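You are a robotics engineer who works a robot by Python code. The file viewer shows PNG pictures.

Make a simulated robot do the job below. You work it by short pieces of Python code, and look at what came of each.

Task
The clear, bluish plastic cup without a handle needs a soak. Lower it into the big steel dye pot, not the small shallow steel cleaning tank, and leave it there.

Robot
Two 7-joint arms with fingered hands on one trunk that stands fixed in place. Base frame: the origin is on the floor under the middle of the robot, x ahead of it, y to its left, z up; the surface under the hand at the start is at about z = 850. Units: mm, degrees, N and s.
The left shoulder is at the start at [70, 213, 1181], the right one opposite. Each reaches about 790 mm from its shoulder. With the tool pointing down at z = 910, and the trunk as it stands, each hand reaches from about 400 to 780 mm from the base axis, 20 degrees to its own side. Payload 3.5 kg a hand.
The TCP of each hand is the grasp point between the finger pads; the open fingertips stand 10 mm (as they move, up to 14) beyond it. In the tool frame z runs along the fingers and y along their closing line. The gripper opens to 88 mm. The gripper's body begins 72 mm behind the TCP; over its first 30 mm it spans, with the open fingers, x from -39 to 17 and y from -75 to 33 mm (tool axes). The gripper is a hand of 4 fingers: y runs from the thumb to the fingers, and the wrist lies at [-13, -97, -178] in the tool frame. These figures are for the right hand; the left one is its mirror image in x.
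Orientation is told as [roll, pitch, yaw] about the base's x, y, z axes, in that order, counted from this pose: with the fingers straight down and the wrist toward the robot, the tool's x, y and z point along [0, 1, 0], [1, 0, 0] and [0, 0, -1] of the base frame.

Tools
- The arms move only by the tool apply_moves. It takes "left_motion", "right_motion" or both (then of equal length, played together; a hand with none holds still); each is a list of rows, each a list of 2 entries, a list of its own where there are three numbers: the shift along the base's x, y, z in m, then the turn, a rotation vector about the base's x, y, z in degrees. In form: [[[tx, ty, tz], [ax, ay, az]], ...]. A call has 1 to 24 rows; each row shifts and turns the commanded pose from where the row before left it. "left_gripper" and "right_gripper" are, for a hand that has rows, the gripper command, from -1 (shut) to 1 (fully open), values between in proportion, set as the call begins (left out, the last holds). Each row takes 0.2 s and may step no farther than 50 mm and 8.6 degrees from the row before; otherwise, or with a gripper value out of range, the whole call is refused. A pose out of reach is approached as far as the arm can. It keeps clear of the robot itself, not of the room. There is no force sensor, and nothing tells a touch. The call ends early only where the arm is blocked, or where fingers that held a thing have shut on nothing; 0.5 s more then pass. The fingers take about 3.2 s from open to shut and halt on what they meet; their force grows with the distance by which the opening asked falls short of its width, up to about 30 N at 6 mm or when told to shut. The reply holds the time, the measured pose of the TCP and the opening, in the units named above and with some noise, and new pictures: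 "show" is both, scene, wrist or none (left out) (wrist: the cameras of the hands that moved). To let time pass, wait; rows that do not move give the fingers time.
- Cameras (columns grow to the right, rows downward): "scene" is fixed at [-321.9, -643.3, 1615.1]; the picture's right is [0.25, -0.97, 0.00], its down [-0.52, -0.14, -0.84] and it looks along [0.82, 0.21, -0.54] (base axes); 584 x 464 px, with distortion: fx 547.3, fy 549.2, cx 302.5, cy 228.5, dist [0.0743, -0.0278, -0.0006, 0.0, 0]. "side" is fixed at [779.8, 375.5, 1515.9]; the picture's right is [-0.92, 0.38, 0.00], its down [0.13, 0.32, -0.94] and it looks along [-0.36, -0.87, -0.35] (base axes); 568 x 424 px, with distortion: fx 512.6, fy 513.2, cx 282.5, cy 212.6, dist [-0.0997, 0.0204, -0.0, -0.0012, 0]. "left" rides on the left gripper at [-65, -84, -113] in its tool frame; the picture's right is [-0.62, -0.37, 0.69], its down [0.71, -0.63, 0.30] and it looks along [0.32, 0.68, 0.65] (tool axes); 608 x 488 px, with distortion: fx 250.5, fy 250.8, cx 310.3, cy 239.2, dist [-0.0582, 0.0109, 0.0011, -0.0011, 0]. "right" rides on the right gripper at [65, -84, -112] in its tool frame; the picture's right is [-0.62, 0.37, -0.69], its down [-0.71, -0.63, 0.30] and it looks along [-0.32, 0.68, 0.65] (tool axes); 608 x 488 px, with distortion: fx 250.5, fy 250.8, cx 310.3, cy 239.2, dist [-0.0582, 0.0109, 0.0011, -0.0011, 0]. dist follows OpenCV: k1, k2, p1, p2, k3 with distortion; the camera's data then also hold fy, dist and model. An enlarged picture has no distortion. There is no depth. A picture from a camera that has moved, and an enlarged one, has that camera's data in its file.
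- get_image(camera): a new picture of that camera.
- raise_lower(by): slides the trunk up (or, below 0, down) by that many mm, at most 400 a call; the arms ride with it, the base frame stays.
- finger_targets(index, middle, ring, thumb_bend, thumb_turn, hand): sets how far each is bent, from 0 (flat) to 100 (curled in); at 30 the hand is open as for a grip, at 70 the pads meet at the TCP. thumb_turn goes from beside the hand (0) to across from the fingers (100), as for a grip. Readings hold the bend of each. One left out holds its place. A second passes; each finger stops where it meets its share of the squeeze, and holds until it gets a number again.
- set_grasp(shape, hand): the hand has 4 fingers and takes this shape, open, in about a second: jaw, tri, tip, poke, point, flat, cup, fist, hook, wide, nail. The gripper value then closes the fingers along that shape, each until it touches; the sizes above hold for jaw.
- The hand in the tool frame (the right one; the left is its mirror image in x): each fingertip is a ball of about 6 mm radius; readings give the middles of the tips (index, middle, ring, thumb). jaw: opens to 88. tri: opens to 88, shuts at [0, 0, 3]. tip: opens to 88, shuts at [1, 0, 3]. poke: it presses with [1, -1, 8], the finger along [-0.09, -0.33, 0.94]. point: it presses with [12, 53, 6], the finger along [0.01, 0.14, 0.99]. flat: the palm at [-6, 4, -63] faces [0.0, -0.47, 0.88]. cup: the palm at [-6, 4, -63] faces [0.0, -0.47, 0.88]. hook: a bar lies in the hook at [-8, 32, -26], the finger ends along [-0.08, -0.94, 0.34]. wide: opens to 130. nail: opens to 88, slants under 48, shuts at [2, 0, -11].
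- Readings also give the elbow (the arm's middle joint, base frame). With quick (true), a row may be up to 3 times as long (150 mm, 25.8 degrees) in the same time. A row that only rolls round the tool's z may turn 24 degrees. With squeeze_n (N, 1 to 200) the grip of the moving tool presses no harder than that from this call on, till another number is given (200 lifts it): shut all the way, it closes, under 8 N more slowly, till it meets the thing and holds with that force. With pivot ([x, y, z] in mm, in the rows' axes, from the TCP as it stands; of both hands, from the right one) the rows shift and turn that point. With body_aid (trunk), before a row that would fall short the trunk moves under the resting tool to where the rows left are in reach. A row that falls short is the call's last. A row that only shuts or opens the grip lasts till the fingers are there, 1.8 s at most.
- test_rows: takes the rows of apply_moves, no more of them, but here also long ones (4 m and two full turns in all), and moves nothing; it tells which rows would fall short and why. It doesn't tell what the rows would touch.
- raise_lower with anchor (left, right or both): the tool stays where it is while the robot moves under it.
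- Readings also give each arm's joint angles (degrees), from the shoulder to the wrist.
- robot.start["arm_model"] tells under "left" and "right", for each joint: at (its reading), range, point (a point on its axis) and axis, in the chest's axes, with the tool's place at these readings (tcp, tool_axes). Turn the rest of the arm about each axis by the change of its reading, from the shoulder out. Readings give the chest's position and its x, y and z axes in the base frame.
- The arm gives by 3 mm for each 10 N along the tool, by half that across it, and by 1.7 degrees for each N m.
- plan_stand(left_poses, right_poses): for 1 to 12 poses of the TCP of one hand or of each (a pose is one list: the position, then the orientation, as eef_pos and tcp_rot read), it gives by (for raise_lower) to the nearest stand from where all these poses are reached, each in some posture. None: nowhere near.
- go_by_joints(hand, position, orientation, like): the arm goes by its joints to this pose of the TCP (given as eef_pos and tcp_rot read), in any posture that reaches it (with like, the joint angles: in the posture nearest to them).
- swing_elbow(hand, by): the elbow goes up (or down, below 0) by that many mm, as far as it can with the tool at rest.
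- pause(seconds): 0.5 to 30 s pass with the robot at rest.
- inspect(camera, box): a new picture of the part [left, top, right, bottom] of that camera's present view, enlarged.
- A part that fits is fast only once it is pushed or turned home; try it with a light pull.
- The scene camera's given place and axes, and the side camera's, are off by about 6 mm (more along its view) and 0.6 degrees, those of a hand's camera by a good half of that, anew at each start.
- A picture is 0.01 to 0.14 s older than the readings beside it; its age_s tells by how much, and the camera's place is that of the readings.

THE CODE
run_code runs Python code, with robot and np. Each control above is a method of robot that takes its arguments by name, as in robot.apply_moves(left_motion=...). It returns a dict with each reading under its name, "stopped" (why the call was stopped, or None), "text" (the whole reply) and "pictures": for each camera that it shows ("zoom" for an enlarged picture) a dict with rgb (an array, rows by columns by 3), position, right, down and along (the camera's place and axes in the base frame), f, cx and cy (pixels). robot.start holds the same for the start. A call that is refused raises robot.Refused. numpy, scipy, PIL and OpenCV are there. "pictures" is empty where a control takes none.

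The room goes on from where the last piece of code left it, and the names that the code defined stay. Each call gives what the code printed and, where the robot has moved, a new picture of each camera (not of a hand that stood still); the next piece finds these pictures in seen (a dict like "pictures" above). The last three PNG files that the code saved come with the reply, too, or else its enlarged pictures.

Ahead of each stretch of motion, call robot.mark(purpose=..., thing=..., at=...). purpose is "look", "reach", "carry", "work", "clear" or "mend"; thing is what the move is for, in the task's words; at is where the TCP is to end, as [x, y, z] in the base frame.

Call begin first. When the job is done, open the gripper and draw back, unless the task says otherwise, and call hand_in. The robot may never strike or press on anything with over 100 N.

Request:
begin()

```text
The code runs in /workdir/runs/start0.
time_s: 0.0
left_eef_pos: [520.2, -64.6, 1256.2]
left_tcp_rot: [0.1, 0.1, 0.0]
left_finger_gap: 87.4
left_shape: jaw
left_bend: [30.0, 30.0, 30.0, 30.0, 97.0]
left_fingertips: [[-4.7, 49.6, 1.5], [8.4, 49.6, 3.8], [23.3, 49.4, 0.1], [-0.1, -49.6, 1.4]]
left_joint angles: [144.3, -13.8, 69.1, 52.0, 80.6, -28.5, -24.9]
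left_elbow: [243.7, 116.3, 1402.0]
right_eef_pos: [305.8, -472.0, 1273.7]
right_tcp_rot: [0.1, 0.1, 0.0]
right_finger_gap: 87.7
right_shape: jaw
right_bend: [30.0, 30.0, 30.0, 30.0, 97.0]
right_fingertips: [[5.7, 48.2, 2.7], [-9.2, 50.0, 3.1], [-22.4, 50.2, 0.1], [0.4, -49.5, 1.6]]
right_joint angles: [169.8, 1.8, -87.0, 96.0, -79.9, -41.9, -10.5]
right_elbow: [123.6, -252.1, 1471.2]
trunk travel left (down, up): [-745.0, 95.0]
chest position: [2.7, -2.5, 1181.3]
chest axes: [[1.0, 0.0, -0.0022], [0.0, 1.0, 0.0017], [0.0022, -0.0017, 1.0]]
at 0 s; pictures: scene, right, left, side
```

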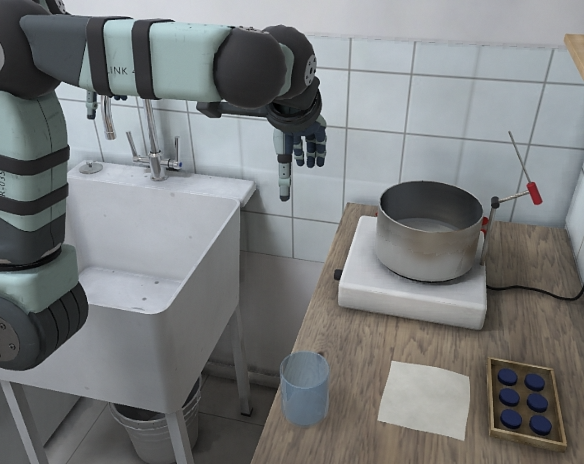

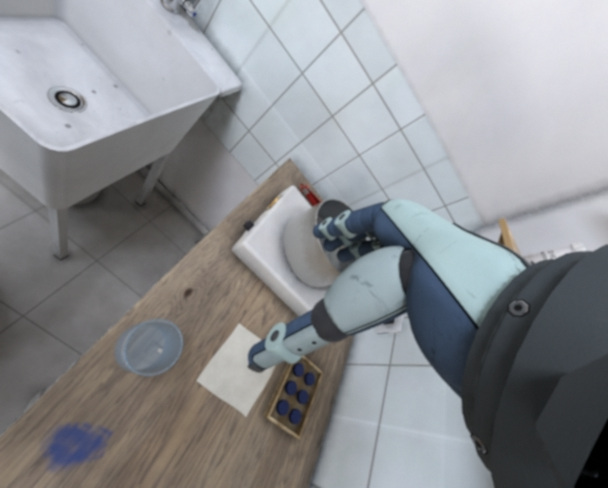

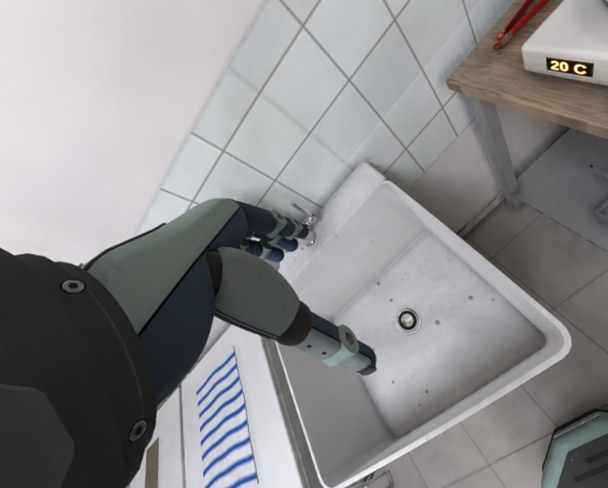

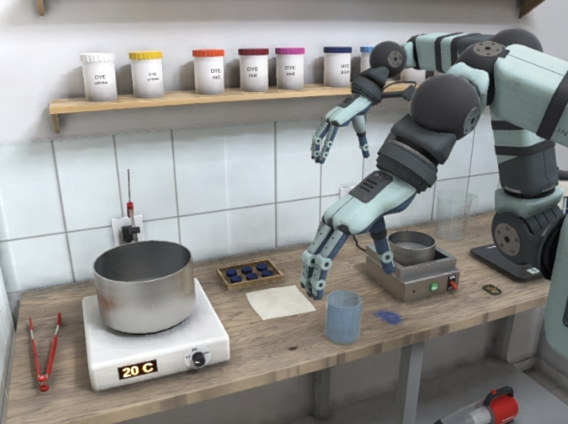

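```python
from PIL import Image
print(robot.start.keys())
print(robot.start['arm_model'])
for k,v in robot.start['pictures'].items():
    print(k,{a:b for a,b in v.items() if a!='rgb'})
Z={}
def zoom(name,cam,box):
    r=robot.inspect(camera=cam,box=box)
    p=r['pictures']['zoom']; Z[name]=p
    Image.fromarray(p['rgb']).save(name+'.png')
    print(name,p['rgb'].shape,{a:b for a,b in p.items() if a!='rgb'})
zoom('sc_cup','scene',[255,335,355,435])
zoom('si_cup','side',[300,275,390,355])
zoom('r_cup','right',[100,300,200,395])
```

```text
dict_keys(['stopped', 'text', 'time_s', 'left_eef_pos', 'left_tcp_rot', 'left_finger_gap', 'left_shape', 'left_bend', 'left_fingertips', 'left_joint angles', 'left_elbow', 'right_eef_pos', 'right_tcp_rot', 'right_finger_gap', 'right_shape', 'right_bend', 'right_fingertips', 'right_joint angles', 'right_elbow', 'trunk travel left (down, up)', 'chest position', 'chest axes', 'pictures', 'arm_model'])
{'left': {'at': [144.29, -13.81, 69.07, 52.01, 80.55, -28.55, -24.87], 'range': [[-66.0, 170.0], [-23.0, 147.0], [-147.0, 147.0], [2.0, 144.0], [-84.0, 84.0], [-115.0, 115.0], [-172.0, 172.0]], 'point': [[67.4, 147.4, 0.1], [67.4, 214.9, -0.1], [117.5, 193.9, 69.9], [238.9, 118.6, 221.9], [354.0, -61.5, 286.8], [417.4, -47.1, 255.1], [450.6, -47.2, 211.3]], 'axis': [[0.0, -1.0, 0.0017], [-0.8132, 0.001, 0.5819], [-0.5651, 0.2374, -0.7901], [0.8092, 0.3461, -0.4747], [0.3464, 0.3715, 0.8614], [0.3353, -0.9066, 0.2562], [-0.6041, 0.0019, 0.7969]], 'slides': [False, False, False, False, False, False, False], 'tcp': [514.8, -60.1, 77.6], 'tool_axes': [[-0.0001, 1.0, -0.0024], [1.0, 0.0001, 0.0028], [0.0028, -0.0024, -1.0]]}, 'right': {'at': [169.76, 1.79, -86.99, 95.96, -79.9, -41.92, -10.48], 'range': [[-66.0, 170.0], [-23.0, 147.0], [-147.0, 147.0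], [2.0, 144.0], [-84.0, 84.0], [-115.0, 115.0], [-172.0, 172.0]], 'point': [[67.4, -143.4, 0.6], [67.4, -210.9, 0.7], [83.0, -213.5, 87.8], [120.6, -248.5, 289.9], [131.9, -471.6, 287.1], [202.3, -480.5, 272.9], [235.5, -480.6, 229.1]], 'axis': [[0.0, -1.0, 0.0017], [0.9845, -0.0003, -0.1756], [0.1755, -0.0296, 0.984], [0.9834, 0.0522, -0.1738], [-0.1794, 0.133, -0.9748], [-0.145, -0.9836, -0.1075], [0.6042, -0.002, -0.7968]], 'slides': [False, False, False, False, False, False, False], 'tcp': [299.7, -468.3, 95.4], 'tool_axes': [[0.0001, 1.0, -0.0025], [1.0, -0.0001, 0.003], [0.003, -0.0025, -1.0]]}}
scene {'position': array([-321.9, -643.3, 1615.1]), 'right': array([ 0.2518, -0.9678,  0.    ]), 'down': array([-0.5203, -0.1354, -0.8432]), 'along': array([ 0.816 ,  0.2123, -0.5377]), 'f': 547.3, 'cx': 302.5, 'cy': 228.5, 'fy': 549.2, 'dist': array([ 0.0743, -0.0278, -0.0006,  0.    ,  0.    ]), 'model': 'radial', 'age_s': 0.035}
right {'position': array([ 221.9, -407.7, 1386.2]), 'right': array([ 0.3694, -0.6217,  0.6908]), 'down': array([-0.6299, -0.714 , -0.3057]), 'along': array([ 0.6833, -0.3222, -0.6553]), 'f': 250.5, 'cx': 310.3, 'cy': 239.2, 'fy': 250.8, 'dist': array([-0.0582,  0.0109,  0.0011, -0.0011,  0.    ]), 'model': 'radial', 'age_s': 0.043}
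left {'position': array([ 435.9, -129.9, 1368.7]), 'right': array([-0.3702, -0.6201, -0.6918]), 'down': array([-0.6301,  0.7147, -0.3035]), 'along': array([ 0.6826,  0.3235, -0.6553]), 'f': 250.5, 'cx': 310.3, 'cy': 239.2, 'fy': 250.8, 'dist': array([-0.0582,  0.0109,  0.0011, -0.0011,  0.    ]), 'model': 'radial', 'age_s': 0.038}
side {'position': array([ 779.8,  375.5, 1515.9]), 'right': array([-0.9247,  0.3807,  0.    ]), 'down': array([ 0.1335,  0.3243, -0.9365]), 'along': array([-0.3566, -0.866 , -0.3507]), 'f': 512.6, 'cx': 282.5, 'cy': 212.6, 'fy': 513.2, 'dist': array([-0.0997,  0.0204, -0.    , -0.0012,  0.    ]), 'model': 'radial', 'age_s': 0.034}
sc_cup (462, 584, 3) {'position': array([-321.9, -643.3, 1615.1]), 'right': array([ 0.2518, -0.9678,  0.    ]), 'down': array([-0.5203, -0.1354, -0.8432]), 'along': array([ 0.816 ,  0.2123, -0.5377]), 'f': 2577.9, 'cx': 280.1, 'cy': -498.4, 'age_s': 0.035}
si_cup (421, 568, 3) {'position': array([ 779.8,  375.5, 1515.9]), 'right': array([-0.9247,  0.3807,  0.    ]), 'down': array([ 0.1335,  0.3243, -0.9365]), 'along': array([-0.3566, -0.866 , -0.3507]), 'f': 2646.5, 'cx': -42.7, 'cy': -322.4, 'age_s': 0.034}
r_cup (486, 608, 3) {'position': array([ 221.9, -407.7, 1386.2]), 'right': array([ 0.3694, -0.6217,  0.6908]), 'down': array([-0.6299, -0.714 , -0.3057]), 'along': array([ 0.6833, -0.3222, -0.6553]), 'f': 1192.2, 'cx': 1096.3, 'cy': -292.4, 'age_s': 0.043}
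at 0 s; pictures: sc_cup.png, si_cup.png, r_cup.png
```

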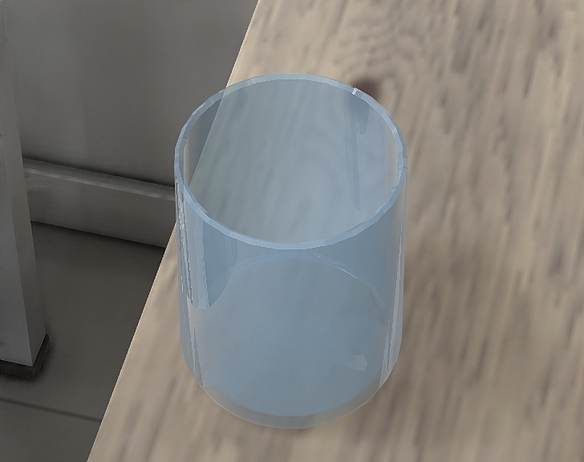

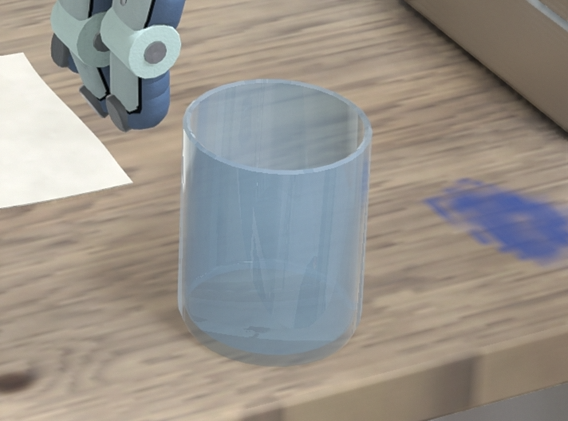

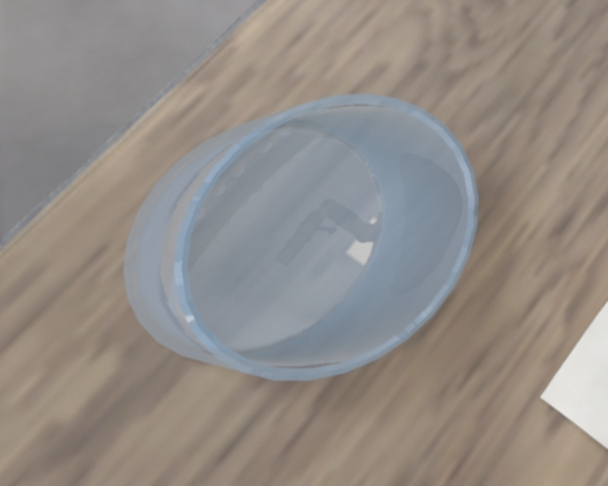

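```python
zoom('sc_pot','scene',[350,120,560,300])
zoom('si_pot','side',[70,200,230,350])
zoom('si_rest','side',[350,170,530,320])
```

```text
sc_pot (462, 584, 3) {'position': array([-321.9, -643.3, 1615.1]), 'right': array([ 0.2518, -0.9678,  0.    ]), 'down': array([-0.5203, -0.1354, -0.8432]), 'along': array([ 0.816 ,  0.2123, -0.5377]), 'f': 1414.2, 'cx': -97.0, 'cy': 278.2, 'age_s': 0.035}
si_pot (421, 568, 3) {'position': array([ 779.8,  375.5, 1515.9]), 'right': array([-0.9247,  0.3807,  0.    ]), 'down': array([ 0.1335,  0.3243, -0.9365]), 'along': array([-0.3566, -0.866 , -0.3507]), 'f': 1409.0, 'cx': 654.8, 'cy': 35.1, 'age_s': 0.034}
si_rest (421, 568, 3) {'position': array([ 779.8,  375.5, 1515.9]), 'right': array([-0.9247,  0.3807,  0.    ]), 'down': array([ 0.1335,  0.3243, -0.9365]), 'along': array([-0.3566, -0.866 , -0.3507]), 'f': 1401.3, 'cx': -157.1, 'cy': 119.3, 'age_s': 0.034}
at 0 s; pictures: sc_pot.png, si_pot.png, si_rest.png
```

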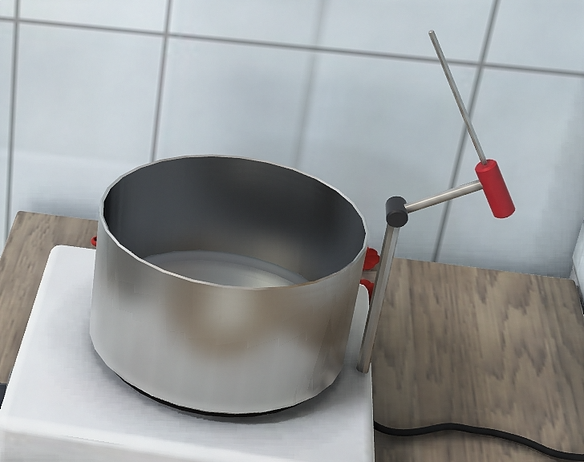

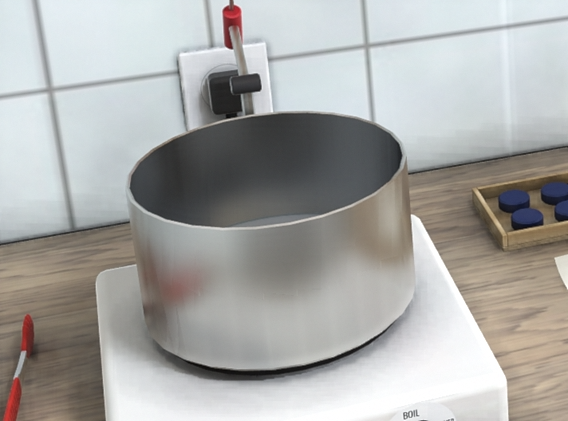

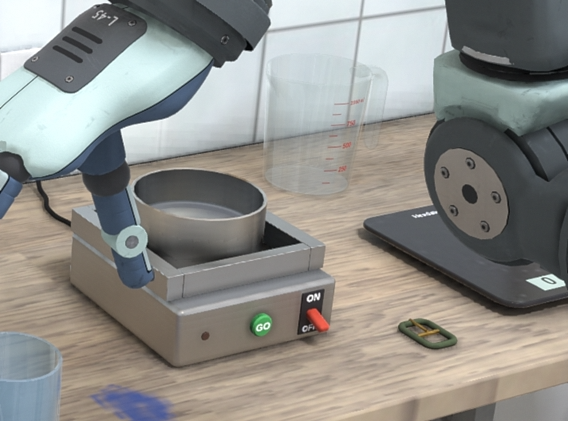

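```python
import cv2
from scipy.optimize import least_squares
from scipy.spatial.transform import Rotation as Rot
def ray(p,u,v):
    fy=p.get('fy',p['f'])
    if 'dist' in p:
        K=np.array([[p['f'],0,p['cx']],[0,fy,p['cy']],[0,0,1]])
        x,y=cv2.undistortPoints(np.array([[[u,v]]],float),K,np.array(p['dist'],float))[0,0]
    else: x,y=(u-p['cx'])/p['f'],(v-p['cy'])/fy
    d=p['along']+x*p['right']+y*p['down']; return np.array(p['position']),d/np.linalg.norm(d)
def onz(p,u,v,z):
    o,d=ray(p,u,v); return o+d*(z-o[2])/d[2]
def proj(p,P):
    P=np.atleast_2d(P)-p['position']
    x=P@p['right']/(P@p['along']); y=P@p['down']/(P@p['along'])
    if 'dist' in p:
        k1,k2,p1,p2,k3=p['dist']; r2=x*x+y*y; s=1+k1*r2+k2*r2*r2+k3*r2**3
        x,y=x*s+2*p1*x*y+p2*(r2+2*x*x), y*s+p1*(r2+2*y*y)+2*p2*x*y
    return np.c_[p['cx']+p['f']*x,p['cy']+p.get('fy',p['f'])*y]
def tri(obs):
    A=np.zeros((3,3));b=np.zeros(3);R=[]
    for p,u,v in obs:
        o,d=ray(p,u,v);M=np.eye(3)-np.outer(d,d);A+=M;b+=M@o;R.append((o,M))
    X=np.linalg.solve(A,b);return X,[np.linalg.norm(M@(X-o)) for o,M in R]
def circ(c,r,n=720):
    t=np.linspace(0,2*np.pi,n);return np.c_[c[0]+r*np.cos(t),c[1]+r*np.sin(t),np.full(n,c[2])]
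def fit(obs,x0,z=None):
    def res(x):
        out=[]
        for p,pts in obs:
            q=proj(p,circ([x[0],x[1],x[2] if z is None else z],x[3],3000))
            for pt in pts:
                out.append(cv2.pointPolygonTest(q.astype(np.float32),(float(pt[0]),float(pt[1])),True))
        return np.array(out)
    r=least_squares(res,x0,diff_step=1e-4); return r.x.round(1),np.abs(r.fun).mean().round(2)
cupo=[(Z['sc_cup'],[(175,160),(290,74),(407,160),(290,249),(355,88),(200,215),(380,216)]),
(Z['si_cup'],[(183,122),(268,79),(372,130),(285,174)]),
(Z['r_cup'],[(174,270),(365,95),(478,200),(290,380)])]
print(tri([(Z['sc_cup'],291,161),(Z['si_cup'],277,126),(Z['r_cup'],326,237)]))
print(fit(cupo,[200,-500,940,38]))
for o in cupo:
    for z in (930,940,950): print(z,fit([o],[200,-500,940,38],z))
poto=[(Z['sc_pot'],[(100,212),(220,155),(369,232),(250,289),(150,163),(300,170),(150,268),(330,278)]),(Z['si_pot'],[(126,188),(300,111),(407,157),(225,229),(190,129),(350,205)])]
print(tri([(Z['sc_pot'],234,221),(Z['si_pot'],266,170)]))
print(fit(poto,[600,-700,1050,100]))
for o in poto:
    for z in (1020,1040,1060): print(z,fit([o],[600,-700,1040,100],z))
print('paper',tri([(robot.start['pictures']['scene'],392,361),(robot.start['pictures']['right'],240,323),(robot.start['pictures']['side'],262,320)]))
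print('paper',tri([(robot.start['pictures']['scene'],378,421),(robot.start['pictures']['right'],197,380),(robot.start['pictures']['side'],316,311)]))
```

```text
(array([ 280.78873364, -489.13310093,  945.62675287]), [np.float64(3.8167753958306063), np.float64(5.345890044746669), np.float64(3.105019941238183)])
(array([ 283.5, -490.1,  947.8,  -39.5]), np.float64(6.91))
930 (array([ 2267.5,   721.2,   940. , -2311.2]), np.float64(54.07))
940 (array([ 1329. ,   170.8,   940. , -1232.7]), np.float64(54.21))
950 (array([ 993.4,  -47.1,  940. , -841.5]), np.float64(54.16))
930 (array([  -96.5, -1020.4,   940. ,   632.2]), np.float64(26.44))
940 (array([ 779.5,  225. ,  940. , -874.3]), np.float64(26.43))
950 (array([ -28. , -915. ,  -18.6,  541.2]), np.float64(26.5))
930 (array([ 382.9,   66.3,  940. , -571.4]), np.float64(78.1))
940 (array([ 284.2, -494.9,  940.1,  -39.7]), np.float64(0.58))
950 (array([ 376.7,   51.4,  940. , -552.3]), np.float64(78.1))
(array([ 686.17298461, -650.46660935, 1041.70513078]), [np.float64(6.5094774989646975), np.float64(6.509477498964783)])
(array([ 685.3, -647.3, 1047.4,  105.4]), np.float64(5.95))
1020 (array([ 743.3, -651.8, 3817.1,  111.4]), np.float64(0.76))
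1040 (array([ 707.5, -651.5, 1040. ,  107.6]), np.float64(0.76))
1060 (array([ 671.7, -651.2, 1039.7,  103.9]), np.float64(0.76))
1020 (array([ 676.1, -693.3,  868.1,  109.1]), np.float64(0.66))
1040 (array([ 680.3, -650.2, 1050.9,  104.7]), np.float64(0.66))
1060 (array([  137.6, -2740.6,  1040. ,  2213.4]), np.float64(35.51))
paper (array([ 426.87492568, -620.08341448,  852.27161238]), [np.float64(4.202694009261291), np.float64(3.884638559939827), np.float64(6.255450538379871)])
paper (array([ 290.04435021, -611.33588182,  849.8257584 ]), [np.float64(4.302959768692407), np.float64(3.5500628992609893), np.float64(7.416354293599562)])
at 0 s; pictures: none, as the robot has not moved
```

```python
def fitz(p,pts,z):
    Q=np.array([onz(p,u,v,z)[:2] for u,v in pts])
    A=np.c_[2*Q,np.ones(len(Q))];s=np.linalg.lstsq(A,(Q**2).sum(1),rcond=None)[0]
    r=np.sqrt(s[2]+s[0]**2+s[1]**2);return np.round([s[0],s[1],r],1),np.round(np.abs(np.linalg.norm(Q-s[:2],axis=1)-r).mean(),2)
for o,n in zip(cupo,('scene','side','right')):
    for z in (935,945,955): print(n,z,fitz(*o,z))
print('base')
print(fitz(Z['sc_cup'],[(182,355),(200,390),(240,418),(290,428),(340,420),(380,392),(399,355)],850))
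print(fitz(Z['si_cup'],[(179,310),(195,340),(230,359),(275,366),(320,358),(350,340),(360,320)],850))
print(fitz(Z['r_cup'],[(124,265),(135,215),(170,165),(215,135),(135,315),(170,350)],850))
zoom('r_pot','right',[225,170,385,320])
zoom('sc_in','scene',[375,175,485,265])
zoom('si_plate','side',[70,230,250,400])
```

```text
scene 935 (array([ 297. , -486.2,   40.6]), np.float64(0.15))
scene 945 (array([ 287.9, -488.5,   40. ]), np.float64(0.15))
scene 955 (array([ 278.8, -490.8,   39.5]), np.float64(0.15))
side 935 (array([ 271. , -497.8,   40.4]), np.float64(0.14))
side 945 (array([ 279.8, -482.7,   39.7]), np.float64(0.14))
side 955 (array([ 288.5, -467.7,   39. ]), np.float64(0.13))
right 935 (array([ 285. , -495.9,   40.2]), np.float64(0.16))
right 945 (array([ 283.6, -493.9,   39.3]), np.float64(0.16))
right 955 (array([ 282.2, -492. ,   38.4]), np.float64(0.15))
base
(array([ 290.4, -488. ,   40.4]), np.float64(0.13))
(array([ 278.5, -485. ,   39.2]), np.float64(0.44))
(array([ 284.5, -494.5,   40.1]), np.float64(0.2))
r_pot (486, 608, 3) {'position': array([ 221.9, -407.7, 1386.2]), 'right': array([ 0.3694, -0.6217,  0.6908]), 'down': array([-0.6299, -0.714 , -0.3057]), 'along': array([ 0.6833, -0.3222, -0.6553]), 'f': 804.4, 'cx': 321.0, 'cy': 224.5, 'age_s': 0.043}
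sc_in (462, 584, 3) {'position': array([-321.9, -643.3, 1615.1]), 'right': array([ 0.2518, -0.9678,  0.    ]), 'down': array([-0.5203, -0.1354, -0.8432]), 'along': array([ 0.816 ,  0.2123, -0.5377]), 'f': 2825.8, 'cx': -362.5, 'cy': 274.5, 'age_s': 0.035}
si_plate (421, 568, 3) {'position': array([ 779.8,  375.5, 1515.9]), 'right': array([-0.9247,  0.3807,  0.    ]), 'down': array([ 0.1335,  0.3243, -0.9365]), 'along': array([-0.3566, -0.866 , -0.3507]), 'f': 1231.2, 'cx': 585.4, 'cy': -41.8, 'age_s': 0.034}
at 0 s; pictures: r_pot.png, sc_in.png, si_plate.png
```

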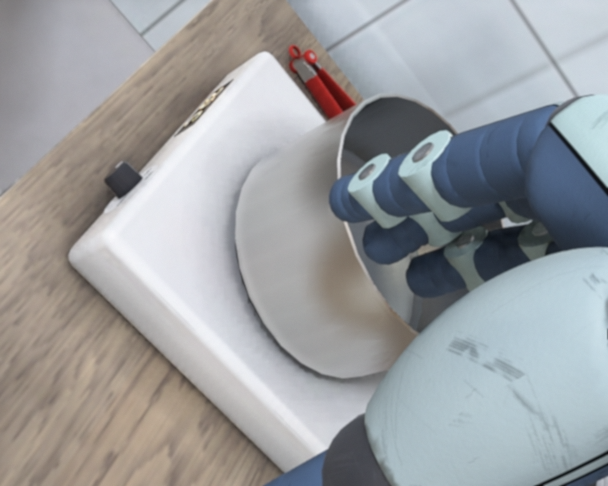

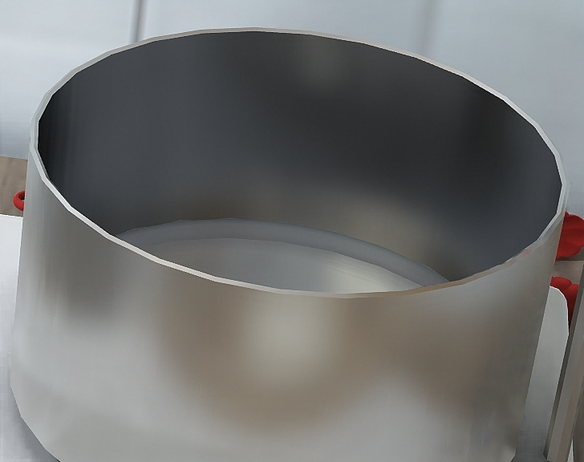

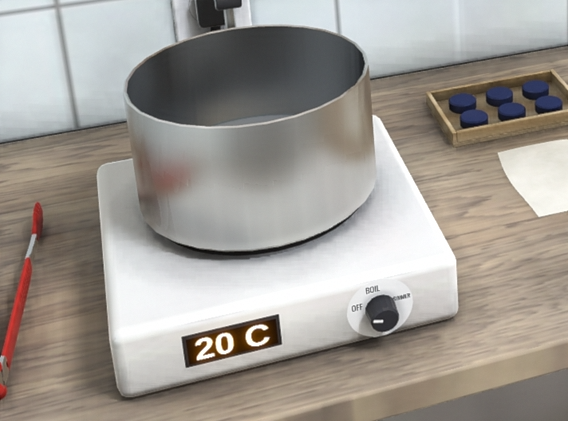

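```python
rim_sc=[(30,140),(45,95),(80,67),(130,44),(250,28),(380,45),(490,92),(545,140),(569,190),(560,228),(500,268),(420,291),(340,298),(220,286),(110,244),(45,185)]
for z in (1035,1045,1055): 
    print('sc',z,fitz(Z['sc_in'],rim_sc,z),'side',fitz(*poto[1],z),'right',fitz(Z['r_pot'],[(336,165),(343,125),(365,101),(400,96),(435,112),(352,245),(380,295),(410,328)],z))
for z in (915,925,935,945):
    print('base',z,fitz(Z['sc_pot'],[(90,335),(105,365),(150,395),(230,413),(290,406),(330,386)],z),fitz(Z['si_pot'],[(146,325),(170,353),(250,370),(330,360),(390,328),(414,295)],z),fitz(Z['r_pot'],[(250,168),(235,230),(245,290),(280,345),(330,376),(375,374)],z))
for z in (930,940,950,960,970):
    a=onz(Z['sc_in'],270,222,z);b=onz(Z['sc_in'],265,242,z);c=onz(Z['si_pot'],285,215,z)
    print(z,np.linalg.norm(a[:2]-[698.5,-651.4]),np.linalg.norm(b[:2]-[698.5,-651.4]),np.linalg.norm(c[:2]-[681.4,-639.4]))
S=robot.start; AM=S['arm_model']['right']
chest=np.array(S['chest position']); CA=np.array(S['chest axes']).T
def fk(q,dz=0):
    R=np.eye(3);t=np.zeros(3);pts=[]
    for i in range(7):
        p=np.array(AM['point'][i]);a=np.array(AM['axis'][i]);a/=np.linalg.norm(a)
        pts.append(R@p+t)
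        Ri=Rot.from_rotvec(a*np.radians(q[i]-AM['at'][i])).as_matrix()
        t=R@(p-Ri@p)+t;R=R@Ri
    tcp=R@np.array(AM['tcp'])+t;T=R@np.array(AM['tool_axes']).T
    o=chest+[0,0,dz]
    return CA@tcp+o,CA@T,np.array(pts)@CA.T+o
print(fk(AM['at']))
for e in (2,5,10,15,20,25,30,40):
    q=np.array(AM['at']);q[3]=e;q[4]=0
    P=fk(q)[2];print(e,np.linalg.norm(P[5]-P[1]))
zoom('sc_hand','scene',[185,60,365,210])
zoom('si_hand','side',[290,30,440,175])
zoom('si_lhand','side',[280,70,500,310])
```

```text
sc 1035 (array([ 715.2, -650.8,  108.5]), np.float64(1.25)) side (array([ 679.7, -660.6,  105.2]), np.float64(0.95)) right (array([ 687.8, -658.1,  102.8]), np.float64(0.73))
sc 1045 (array([ 697.3, -650.6,  106.7]), np.float64(1.23)) side (array([ 681.8, -639.1,  103. ]), np.float64(0.93)) right (array([ 674.5, -651. ,   99.9]), np.float64(0.71))
sc 1055 (array([ 679.4, -650.5,  104.8]), np.float64(1.21)) side (array([ 683.9, -617.5,  100.8]), np.float64(0.91)) right (array([ 661.3, -643.8,   97. ]), np.float64(0.69))
base 915 (array([ 718.5, -651.2,  108.2]), np.float64(0.42)) (array([ 678.4, -662.8,  105.9]), np.float64(0.87)) (array([ 696.2, -664.5,  109.4]), np.float64(0.73))
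base 925 (array([ 703.6, -651.1,  106.6]), np.float64(0.41)) (array([ 680.1, -645.6,  104.2]), np.float64(0.86)) (array([ 686.2, -659. ,  107.1]), np.float64(0.71))
base 935 (array([ 688.7, -651. ,  105.1]), np.float64(0.4)) (array([ 681.8, -628.3,  102.4]), np.float64(0.84)) (array([ 676.1, -653.6,  104.8]), np.float64(0.69))
base 945 (array([ 673.9, -650.9,  103.5]), np.float64(0.4)) (array([ 683.5, -611. ,  100.6]), np.float64(0.83)) (array([ 666. , -648.1,  102.4]), np.float64(0.68))
930 137.26166291010784 118.89326385606444 138.72582420743493
940 120.38413927103224 102.29879130760038 118.996441499166
950 103.51264212131835 85.71685564414541 99.28189785908835
960 86.65069173165617 69.15647551688573 79.5932205727739
970 69.80520671083546 52.637999545870244 59.955897503046195
(array([ 302.60988, -470.96218, 1275.24455]), array([[ 9.45000000e-05,  1.00000660e+00,  8.00000000e-04],
       [ 1.00000425e+00, -1.05100000e-04, -8.00000000e-04],
       [-8.00220000e-04,  7.99830000e-04, -1.00001085e+00]]), array([[  70.10132, -145.90102, 1181.50794],
       [  70.10154, -213.40119, 1181.49319],
       [  85.89316, -216.14926, 1268.55445],
       [ 123.93778, -251.49283, 1470.51223],
       [ 135.23162, -474.58807, 1467.3081 ],
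       [ 205.60038, -483.46393, 1452.93809],
       [ 238.70402, -483.48947, 1409.06488]]))
2 589.8370766537207
5 590.8810965173413
10 591.7209892819974
15 591.4345066247912
20 590.022193894064
25 587.4867396305882
30 583.8329704488276
40 573.2004249658718
sc_hand (462, 584, 3) {'position': array([-321.9, -643.3, 1615.1]), 'right': array([ 0.2518, -0.9678,  0.    ]), 'down': array([-0.5203, -0.1354, -0.8432]), 'along': array([ 0.816 ,  0.2123, -0.5377]), 'f': 1704.8, 'cx': 377.0, 'cy': 519.2, 'age_s': 0.035}
si_hand (421, 568, 3) {'position': array([ 779.8,  375.5, 1515.9]), 'right': array([-0.9247,  0.3807,  0.    ]), 'down': array([ 0.1335,  0.3243, -0.9365]), 'along': array([-0.3566, -0.866 , -0.3507]), 'f': 1448.2, 'cx': 45.4, 'cy': 527.3, 'age_s': 0.034}
si_lhand (421, 568, 3) {'position': array([ 779.8,  375.5, 1515.9]), 'right': array([-0.9247,  0.3807,  0.    ]), 'down': array([ 0.1335,  0.3243, -0.9365]), 'along': array([-0.3566, -0.866 , -0.3507]), 'f': 878.2, 'cx': 94.4, 'cy': 250.6, 'age_s': 0.034}
at 0 s; pictures: sc_hand.png, si_hand.png, si_lhand.png
```

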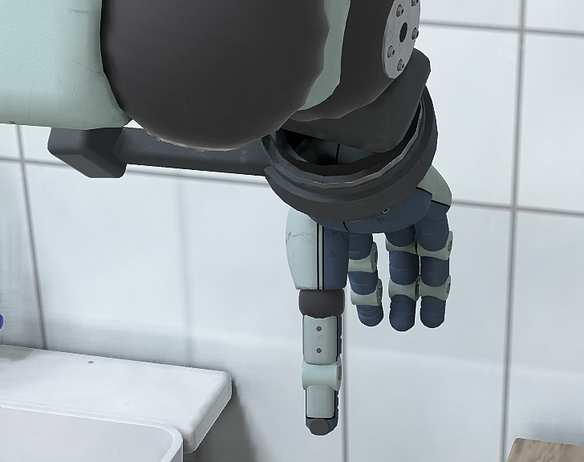

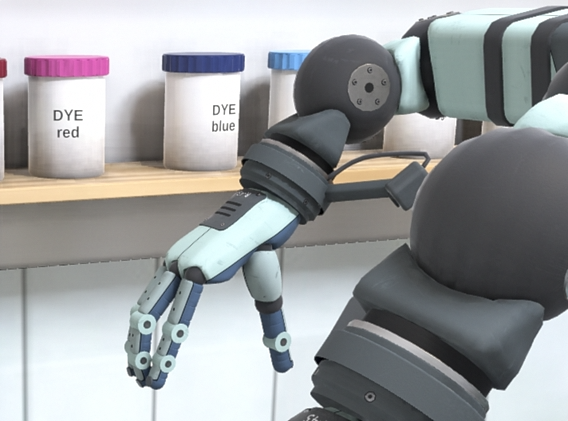

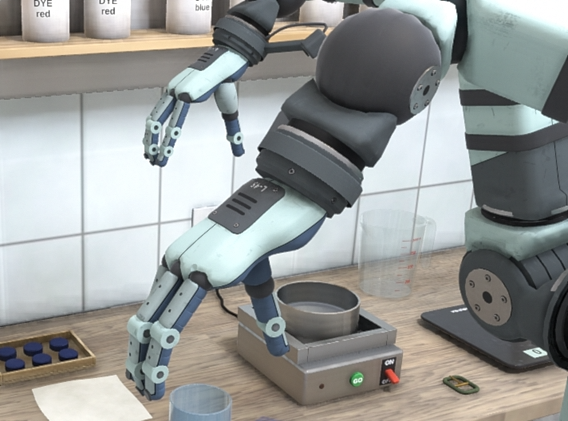

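```python
R0=np.array([[0,1,0],[1,0,0],[0,0,-1.]]).T
def Rtool(rpy): return Rot.from_euler('xyz',rpy,degrees=True).as_matrix()@R0
def rpy_of(R): return Rot.from_matrix(R@R0.T).as_euler('xyz',degrees=True)
p0=np.array(S['right_eef_pos']);Rs=Rtool(S['right_tcp_rot'])
def tt(a,b):
    X,e=tri([(Z['sc_hand'],*a),(Z['si_hand'],*b)]);return (Rs.T@(X-p0)).round(1),np.round(e,1)
print('thumb tip',tt((321,422),(283,362)))
print('thumb ip',tt((322,375),(276,340)))
print('thumb mcp',tt((321,302),(269,305)))
print('thumb base',tt((318,225),(260,260)))
print('index tip',tt((369,314),(155,380)))
print('index dip',tt((367,290),(168,358)))
print('index pip',tt((364,255),(175,330)))
print('cam',tt((85,150),(408,185)))
for n in ('sc_hand','si_hand'):
    print(proj(Z[n],p0+(Rs@np.array(S['right_fingertips']+[[-13,-97,-178]]).T).T).round())
for yaw,pitch in ((-35,0),(-35,-15),(-35,-20),(-35,-25),(-35,-30)):
  for d in (0,20,40):
    P=[686-d*.815,-653+d*.58,1005]
    r=robot.plan_stand(right_poses=[P+[0,pitch,yaw]])
    W=np.array(P)+Rtool([0,pitch,yaw])@[-13,-97,-178]
    print(yaw,pitch,d,np.linalg.norm(W-[70,-213.4,1181.5]).round(),r['text'][:200])
```

```text
thumb tip (array([  4.8, -48.5,   0.1]), array([2.8, 2.8]))
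thumb ip (array([  6.6, -40.6, -16.8]), array([3.1, 3.1]))
thumb mcp (array([  9.9, -30.9, -43.4]), array([4.2, 4.2]))
thumb base (array([ 12.2, -22. , -73.7]), array([2.9, 2.9]))
index tip (array([11.6, 53.5,  0.3]), array([3.2, 3.2]))
index dip (array([ 10.8,  44.7, -14.6]), array([4.4, 4.4]))
index pip (array([ 11. ,  40.2, -33.2]), array([4.5, 4.5]))
cam (array([  77. ,  -89.4, -124.7]), array([0.5, 0.5]))
[[375. 331.]
 [407. 334.]
 [436. 331.]
 [326. 433.]
 [318.  27.]]
[[155. 377.]
 [143. 373.]
 [134. 364.]
 [278. 360.]
 [344.  87.]]
-35 0 0 660.0 by: None
-35 0 20 640.0 by: None
-35 0 40 620.0 by: None
-35 -15 0 618.0 by: None
-35 -15 20 598.0 by: None
-35 -15 40 578.0 by: None
-35 -20 0 607.0 by: None
-35 -20 20 587.0 by: None
-35 -20 40 567.0 by: None
-35 -25 0 597.0 by: None
-35 -25 20 577.0 by: None
-35 -25 40 557.0 by: 0.0
-35 -30 0 588.0 by: None
-35 -30 20 569.0 by: None
-35 -30 40 549.0 by: 0.0
at 0 s; pictures: scene, side
```

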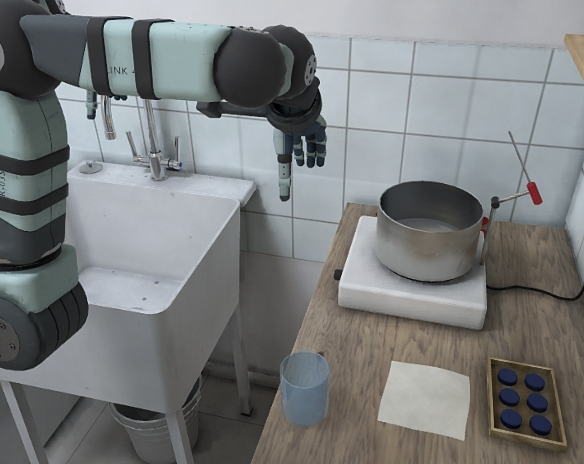

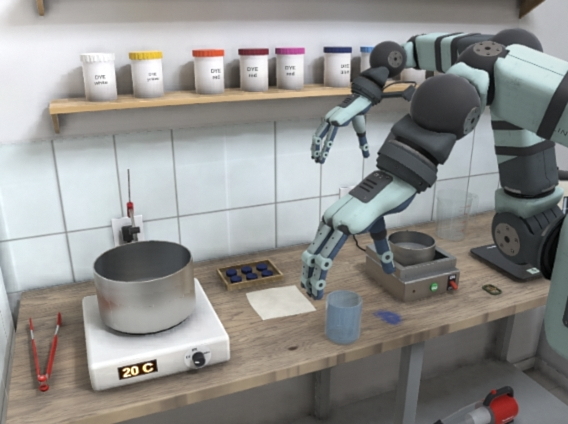

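```python
def seg(pa,Ra,pb,Rb):
    return [list((np.array(pb,float)-np.array(pa,float))/1000),list(Rot.from_matrix(Rb@Ra.T).as_rotvec(degrees=True))]
def test(poses,p=p0,R=Rs):
    rows=[]
    for P,rpy in poses:
        Rb=Rtool(rpy);rows.append(seg(p,R,P,Rb));p,R=P,Rb
    return robot.test_rows(right_motion=rows)
for pitch in (-15,-20):
  for d in (30,40,50,60):
    P=np.array([686-d*.815,-653+d*.58,1010])
    poses=[([244,-484,990],[0,pitch,0]),([244,-484,928],[0,pitch,0]),([270,-490,1080],[0,pitch,0]),([450,-550,1160],[0,pitch,-20]),(P+[0,0,140],[0,pitch,-40]),(P,[0,pitch,-40])]
    r=test(poses)
    W=P+Rtool([0,pitch,-40])@[-13,-97,-178]
    print(pitch,d,np.linalg.norm(W-[70,-213.4,1181.5]).round(),np.linalg.norm(W+[0,0,140]-[70,-213.4,1181.5]).round(),r['text'])
print(r.keys())
```

```text
-15 30 587.0 598.0 right hand would fall short: row 5 (row 5: the arm is stretched; short by 5.0 mm and 0.0 degrees; another posture of the arm reaches the last pose; with body_aid the robot looks for a place from which the rows are in reach)
right fingertips at the last pose, as now bent (base frame): [[699.0, -662.0, 1022.0], [691.0, -673.0, 1021.0], [682.0, -684.0, 1024.0], [623.0, -604.0, 997.0]]
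-15 40 577.0 588.0 every row is in reach
right fingertips at the last pose, as now bent (base frame): [[691.0, -656.0, 1022.0], [683.0, -668.0, 1021.0], [674.0, -678.0, 1024.0], [615.0, -598.0, 997.0]]
-15 50 567.0 578.0 every row is in reach
right fingertips at the last pose, as now bent (base frame): [[683.0, -650.0, 1022.0], [675.0, -662.0, 1021.0], [665.0, -672.0, 1024.0], [606.0, -592.0, 997.0]]
-15 60 557.0 568.0 every row is in reach
right fingertips at the last pose, as now bent (base frame): [[675.0, -644.0, 1022.0], [667.0, -656.0, 1021.0], [657.0, -666.0, 1024.0], [598.0, -587.0, 997.0]]
-20 30 575.0 583.0 every row is in reach
right fingertips at the last pose, as now bent (base frame): [[699.0, -661.0, 1026.0], [691.0, -673.0, 1025.0], [681.0, -683.0, 1028.0], [624.0, -605.0, 993.0]]
-20 40 565.0 573.0 every row is in reach
right fingertips at the last pose, as now bent (base frame): [[690.0, -655.0, 1026.0], [682.0, -667.0, 1025.0], [673.0, -677.0, 1028.0], [616.0, -599.0, 993.0]]
-20 50 555.0 564.0 every row is in reach
right fingertips at the last pose, as now bent (base frame): [[682.0, -650.0, 1026.0], [674.0, -661.0, 1025.0], [664.0, -671.0, 1028.0], [608.0, -593.0, 993.0]]
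-20 60 545.0 554.0 every row is in reach
right fingertips at the last pose, as now bent (base frame): [[674.0, -644.0, 1026.0], [666.0, -655.0, 1025.0], [656.0, -665.0, 1028.0], [599.0, -588.0, 993.0]]
dict_keys(['stopped', 'text', 'every row is in reach', 'right fingertips at the last pose, as now bent (base frame)', 'pictures'])
at 0 s; pictures: scene, side
```

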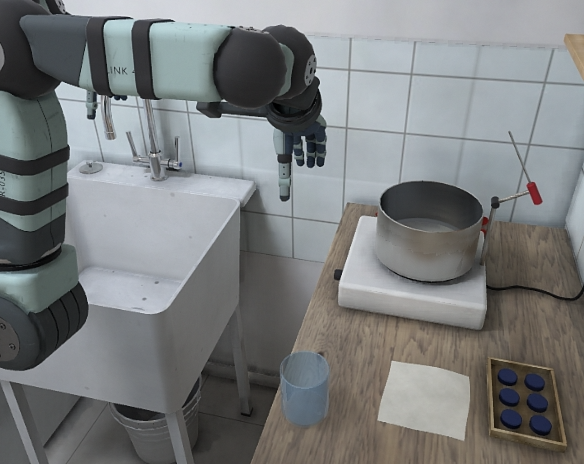

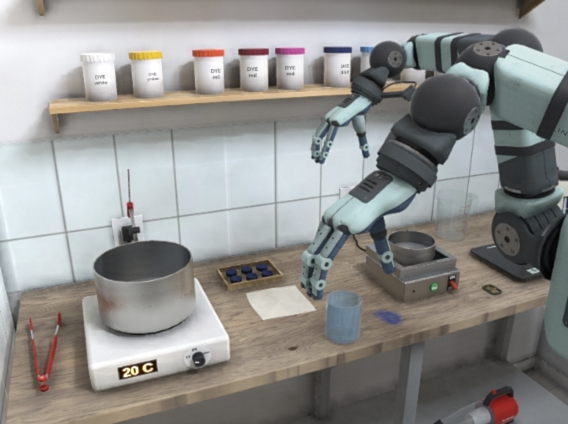

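```python
from scipy.interpolate import PchipInterpolator
cmd={'p':p0.copy(),'rpy':np.array([0.,0,0])}
def rows_for(way,n):
    P=np.array([np.r_[cmd['p'],cmd['rpy']]]+[np.r_[p,r] for p,r in way],float)
    s=np.r_[0,np.cumsum(np.linalg.norm(np.diff(P[:,:3],axis=0),axis=1)+1e-3)];s/=s[-1]
    f=PchipInterpolator(s,P)
    t=(np.arange(n)+.5)/n; v=np.minimum(1,np.minimum(t,1-t)/0.22); u=np.r_[0,np.cumsum(v)];u/=u[-1]
    Q=f(u)
    return [seg(Q[i,:3],Rtool(Q[i,3:]),Q[i+1,:3],Rtool(Q[i+1,3:])) for i in range(n)],Q
def show(r):
    for k in ('stopped','time_s','right_eef_pos','right_tcp_rot','right_finger_gap','right_bend','right_fingertips','right_joint angles','right_elbow','chest position'): print(k,r.get(k))
def move(way,n,**kw):
    rows,Q=rows_for(way,n)
    rows=[[[float(x) for x in a],[float(x) for x in b]] for a,b in rows]
    r=robot.apply_moves(right_motion=rows,**kw)
    cmd['p'],cmd['rpy']=Q[-1,:3].copy(),Q[-1,3:].copy()
    show(r);return r
tgt=[246,-485,980]
rows,Q=rows_for([(tgt,[0,-17,0])],12)
t=robot.test_rows(right_motion=rows);print(t['text'])
if 'every row is in reach' in t['text']:
    robot.mark(purpose='reach',thing='clear bluish plastic cup',at=[246,-485,928])
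    r=move([(tgt,[0,-17,0])],12,right_gripper=-0.25)
```

```text
every row is in reach
right fingertips at the last pose, as now bent (base frame): [[291.0, -480.0, 993.0], [293.0, -494.0, 993.0], [292.0, -508.0, 995.0], [196.0, -485.0, 965.0]]
stopped None
time_s 2.9
right_eef_pos [245.1, -487.5, 977.5]
right_tcp_rot [-0.1, -17.0, 0.2]
right_finger_gap 33.3
right_bend [55.0, 55.0, 55.0, 54.0, 100.0]
right_fingertips [[4.7, 21.3, 2.8], [-9.1, 22.3, 2.8], [-23.0, 23.4, -0.2], [-0.5, -23.5, 2.7]]
right_joint angles [164.9, 44.4, -96.1, 129.8, -74.0, -5.8, -86.0]
right_elbow [114.7, -440.4, 1366.3]
chest position [2.2, -3.0, 1180.8]
at 3 s; pictures: scene, right, side
```

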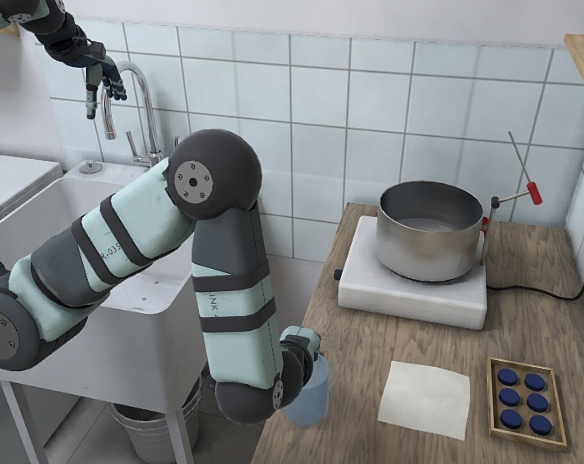

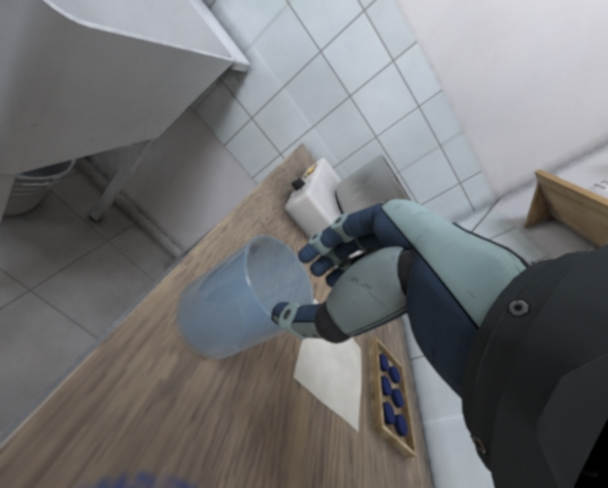

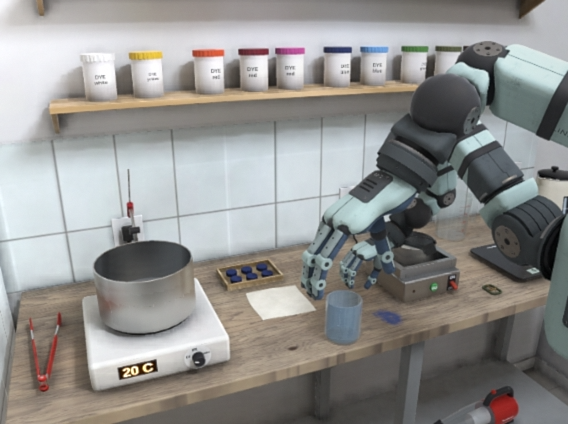

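```python
zoom('r_cup2','right',[165,220,335,370])
zoom('si_cup2','side',[310,230,420,350])
zoom('r_pot2','right',[275,135,425,255])
def tips(r): return np.array(r['right_eef_pos'])+(Rtool(r['right_tcp_rot'])@np.array(r['right_fingertips']).T).T
print(tips(r))
for n in ('r_cup2','si_cup2'): print(proj(Z[n],tips(r)).round())
g=robot.get_image(camera='right');print(g['text'])
```

```text
r_cup2 (486, 608, 3) {'position': array([ 134.2, -421.6, 1061.8]), 'right': array([ 0.1507, -0.6185,  0.7712]), 'down': array([-0.5113, -0.7165, -0.4746]), 'along': array([ 0.8462, -0.3228, -0.4242]), 'f': 789.9, 'cx': 500.3, 'cy': 61.9, 'age_s': 0.037}
si_cup2 (421, 568, 3) {'position': array([ 779.8,  375.5, 1515.9]), 'right': array([-0.9247,  0.3807,  0.    ]), 'down': array([ 0.1335,  0.3243, -0.9365]), 'along': array([-0.3566, -0.866 , -0.3507]), 'f': 1770.5, 'cx': -4.8, 'cy': -60.2, 'age_s': 0.028}
r_pot2 (486, 608, 3) {'position': array([ 134.2, -421.6, 1061.8]), 'right': array([ 0.1507, -0.6185,  0.7712]), 'down': array([-0.5113, -0.7165, -0.4746]), 'along': array([ 0.8462, -0.3228, -0.4242]), 'f': 993.2, 'cx': 141.5, 'cy': 423.2, 'age_s': 0.037}
[[ 266.27381109 -482.73095463  981.04202346]
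 [ 267.27123905 -496.52753599  981.35742828]
 [ 267.48746823 -510.4216087   984.57114706]
 [ 223.41787937 -488.08039989  968.04808056]]
[[479. 131.]
 [520. 172.]
 [570. 208.]
 [398. 331.]]
[[231. 185.]
 [219. 175.]
 [208. 161.]
 [284. 187.]]
taken
at 3 s; pictures: r_cup2.png, si_cup2.png, r_pot2.png
```

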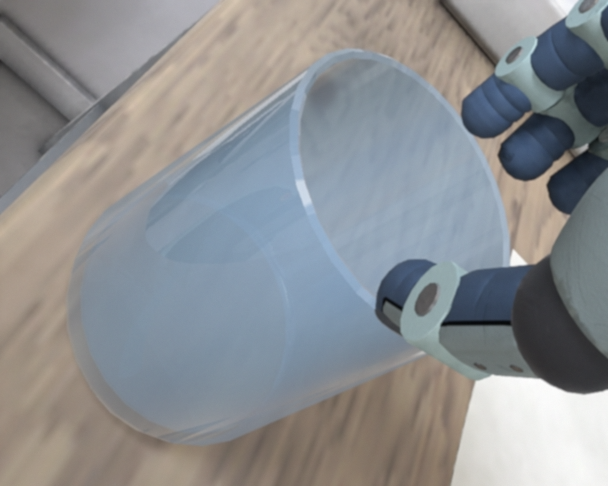

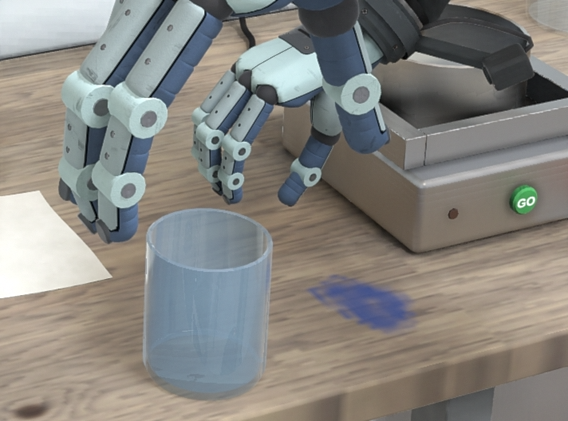

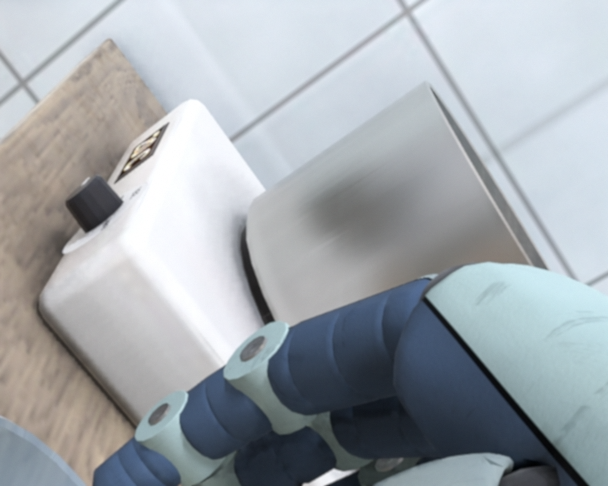

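```python
r1=r
def corr(p,c):
    q=dict(p);B=np.c_[p['right'],p['down'],p['along']]
    q['position']=np.array(p['position'])+B@c[:3]
    B2=B@Rot.from_rotvec(np.radians(c[3:])).as_matrix()
    q['right'],q['down'],q['along']=B2.T;return q
def cres(p,pts,c,rad):
    B=np.c_[p['right'],p['down'],p['along']];K=np.array([[p['f'],0,p['cx']],[0,p['f'],p['cy']],[0,0,1]])
    H=K@B.T@np.c_[[rad,0,0],[0,rad,0],np.array(c)-p['position']];Hi=np.linalg.inv(H)
    C=Hi.T@np.diag([1,1,-1.])@Hi;X=np.c_[np.array(pts,float),np.ones(len(pts))]
    G=X@C;return (G*X).sum(1)/(2*np.linalg.norm(G[:,:2],axis=1))
ci={'sc':0,'si':1,'r':2}
CIR=[('sc_cup','ct',cupo[0][1]),('si_cup','ct',cupo[1][1]),('r_cup','ct',cupo[2][1]),
('r_cup2','ct',[(290,125),(300,85),(320,59),(352,49),(400,63),(450,107),(492,175),(509,240),(296,185),(318,245),(360,305)]),
('sc_cup','cb',[(182,355),(200,390),(240,418),(290,428),(340,420),(380,392),(399,355)]),
('si_cup','cb',[(179,310),(195,340),(230,359),(275,366),(320,358),(350,340),(360,320)]),
('r_cup','cb',[(124,265),(135,215),(170,165),(215,135),(135,315),(170,350)]),
('r_cup2','cb',[(68,310),(76,255),(80,368),(115,415),(160,440),(200,444)]),
('sc_in','pt',rim_sc),('si_pot','pt',poto[1][1]),('r_pot','pt',[(336,165),(343,125),(365,101),(400,96),(435,112),(352,245),(380,295),(410,328)]),
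('sc_pot','pb',[(90,335),(105,365),(150,395),(230,413),(290,406),(330,386)]),('si_pot','pb',[(146,325),(170,353),(250,370),(330,360),(390,328),(414,295)]),('r_pot','pb',[(250,168),(235,230),(245,290),(280,345),(330,376),(375,374)]),
('r_pot2','pb',[(250,205),(246,230),(255,275),(274,320)])]
T0=tips(S);T1=tips(r1)
PTS=[('sc_hand',T0,[(369,315),(402,318),(432,316),(321,422)]),('si_hand',T0,[(155,380),(143,377),(134,368),(283,363)]),
('si_cup2',T1[[0,3]],[(233,195),(289,196)]),('r_cup2',T1[:3],[(483,116),(520,159),(569,193)])]
def BA(x):
    cam=x[:18].reshape(3,6);cu=x[18:23];po=x[23:28]
    G={'ct':([cu[0],cu[1],cu[2]],cu[4]),'cb':([cu[0],cu[1],cu[3]],cu[4]),'pt':([po[0],po[1],po[2]],po[4]),'pb':([po[0],po[1],po[3]],po[4])}
    o=[cam[0]/[4,4,7,.4,.4,.4],cam[1]/[4,4,7,.4,.4,.4],cam[2]/[2.5,2.5,3,.3,.3,.3],[(cu[3]-850)/4]]
    for n,k,pts in CIR:
        p=corr(Z[n],cam[ci[n.split('_')[0]]]);d=np.linalg.norm(p['position']-G[k][0])
        o.append(cres(p,pts,*G[k])*d/p['f']/1.5)
    for n,T,pts in PTS:
        p=corr(Z[n],cam[ci[n.split('_')[0]]]);d=np.linalg.norm(p['position']-T[0])
        o.append(((proj(p,T)-pts)*d/p['f']/1.5).ravel())
    return np.concatenate(o)
sol=least_squares(BA,np.r_[np.zeros(18),284,-491,945,850,40,685,-652,1042,928,105])
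print(sol.x[:18].reshape(3,6).round(2),sol.x[18:23].round(1),sol.x[23:].round(1),np.sqrt((sol.fun**2).mean()))
print(np.sqrt(np.diag(np.linalg.inv(sol.jac.T@sol.jac)))[18:].round(1))
CAM=sol.x[:18].reshape(3,6)
```

```text
[[-0.39 -0.66  1.59 -0.54  0.2   0.26]
 [ 1.77  0.52  7.97  0.28 -0.15  0.17]
 [-1.5   2.22 -9.22  0.23  0.12 -0.13]] [ 277.9 -492.8  945.5  854.    39.6] [ 678.8 -655.7 1043.5  927.7  104.3] 0.6458482337025838
[0.9 0.9 0.9 1.1 0.3 1.3 1.5 1.2 1.2 0.4]
at 3 s; pictures: none, as the robot has not moved
```

```python
robot.mark(purpose='reach',thing='clear bluish plastic cup',at=[241,-486,928])
r=move([([242,-484.5,930],[0,-17,0])],5)
if r['stopped'] is None:
    r=robot.apply_moves(right_motion=[[[0,0,0],[0,0,0]]],right_gripper=-1,squeeze_n=14);show(r)
r2=r
zoom('r_cup3','right',[185,170,385,370])
zoom('si_cup3','side',[310,250,410,350])
zoom('sc_cup3','scene',[255,335,355,435])
```

```text
stopped None
time_s 4.9
right_eef_pos [240.4, -482.7, 930.4]
right_tcp_rot [0.0, -16.9, 0.3]
right_finger_gap 33.3
right_bend [55.0, 55.0, 55.0, 54.0, 100.0]
right_fingertips [[4.7, 21.3, 2.8], [-9.1, 22.3, 2.8], [-23.0, 23.4, -0.2], [-0.5, -23.5, 2.7]]
right_joint angles [160.0, 54.2, -92.4, 127.4, -76.0, -1.0, -92.1]
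right_elbow [120.4, -469.4, 1322.7]
chest position [2.2, -2.2, 1182.4]
stopped None
time_s 7.2
right_eef_pos [240.2, -483.1, 930.2]
right_tcp_rot [0.0, -16.8, 0.3]
right_finger_gap 0.7
right_bend [70.0, 72.0, 71.0, 67.0, 100.0]
right_fingertips [[5.2, 4.4, 4.1], [-9.4, 1.1, 1.9], [-23.0, 2.8, -0.5], [1.2, -9.3, 2.6]]
right_joint angles [159.9, 54.2, -92.4, 127.3, -75.9, -1.1, -92.0]
right_elbow [120.4, -469.4, 1322.7]
chest position [2.2, -2.2, 1182.4]
r_cup3 (486, 608, 3) {'position': array([ 128.9, -417.7, 1014.7]), 'right': array([ 0.1529, -0.6196,  0.7699]), 'down': array([-0.5129, -0.7156, -0.4741]), 'along': array([ 0.8447, -0.3225, -0.4272]), 'f': 595.8, 'cx': 366.0, 'cy': 167.5, 'age_s': 0.027}
si_cup3 (421, 568, 3) {'position': array([ 779.8,  375.5, 1515.9]), 'right': array([-0.9247,  0.3807,  0.    ]), 'down': array([ 0.1335,  0.3243, -0.9365]), 'along': array([-0.3566, -0.866 , -0.3507]), 'f': 2121.7, 'cx': -40.9, 'cy': -154.9, 'age_s': 0.018}
sc_cup3 (462, 584, 3) {'position': array([-321.9, -643.3, 1615.1]), 'right': array([ 0.2518, -0.9678,  0.    ]), 'down': array([-0.5203, -0.1354, -0.8432]), 'along': array([ 0.816 ,  0.2123, -0.5377]), 'f': 2577.9, 'cx': 280.1, 'cy': -498.4, 'age_s': 0.019}
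at 7 s; pictures: scene, right, side, r_cup3.png, si_cup3.png, sc_cup3.png
```

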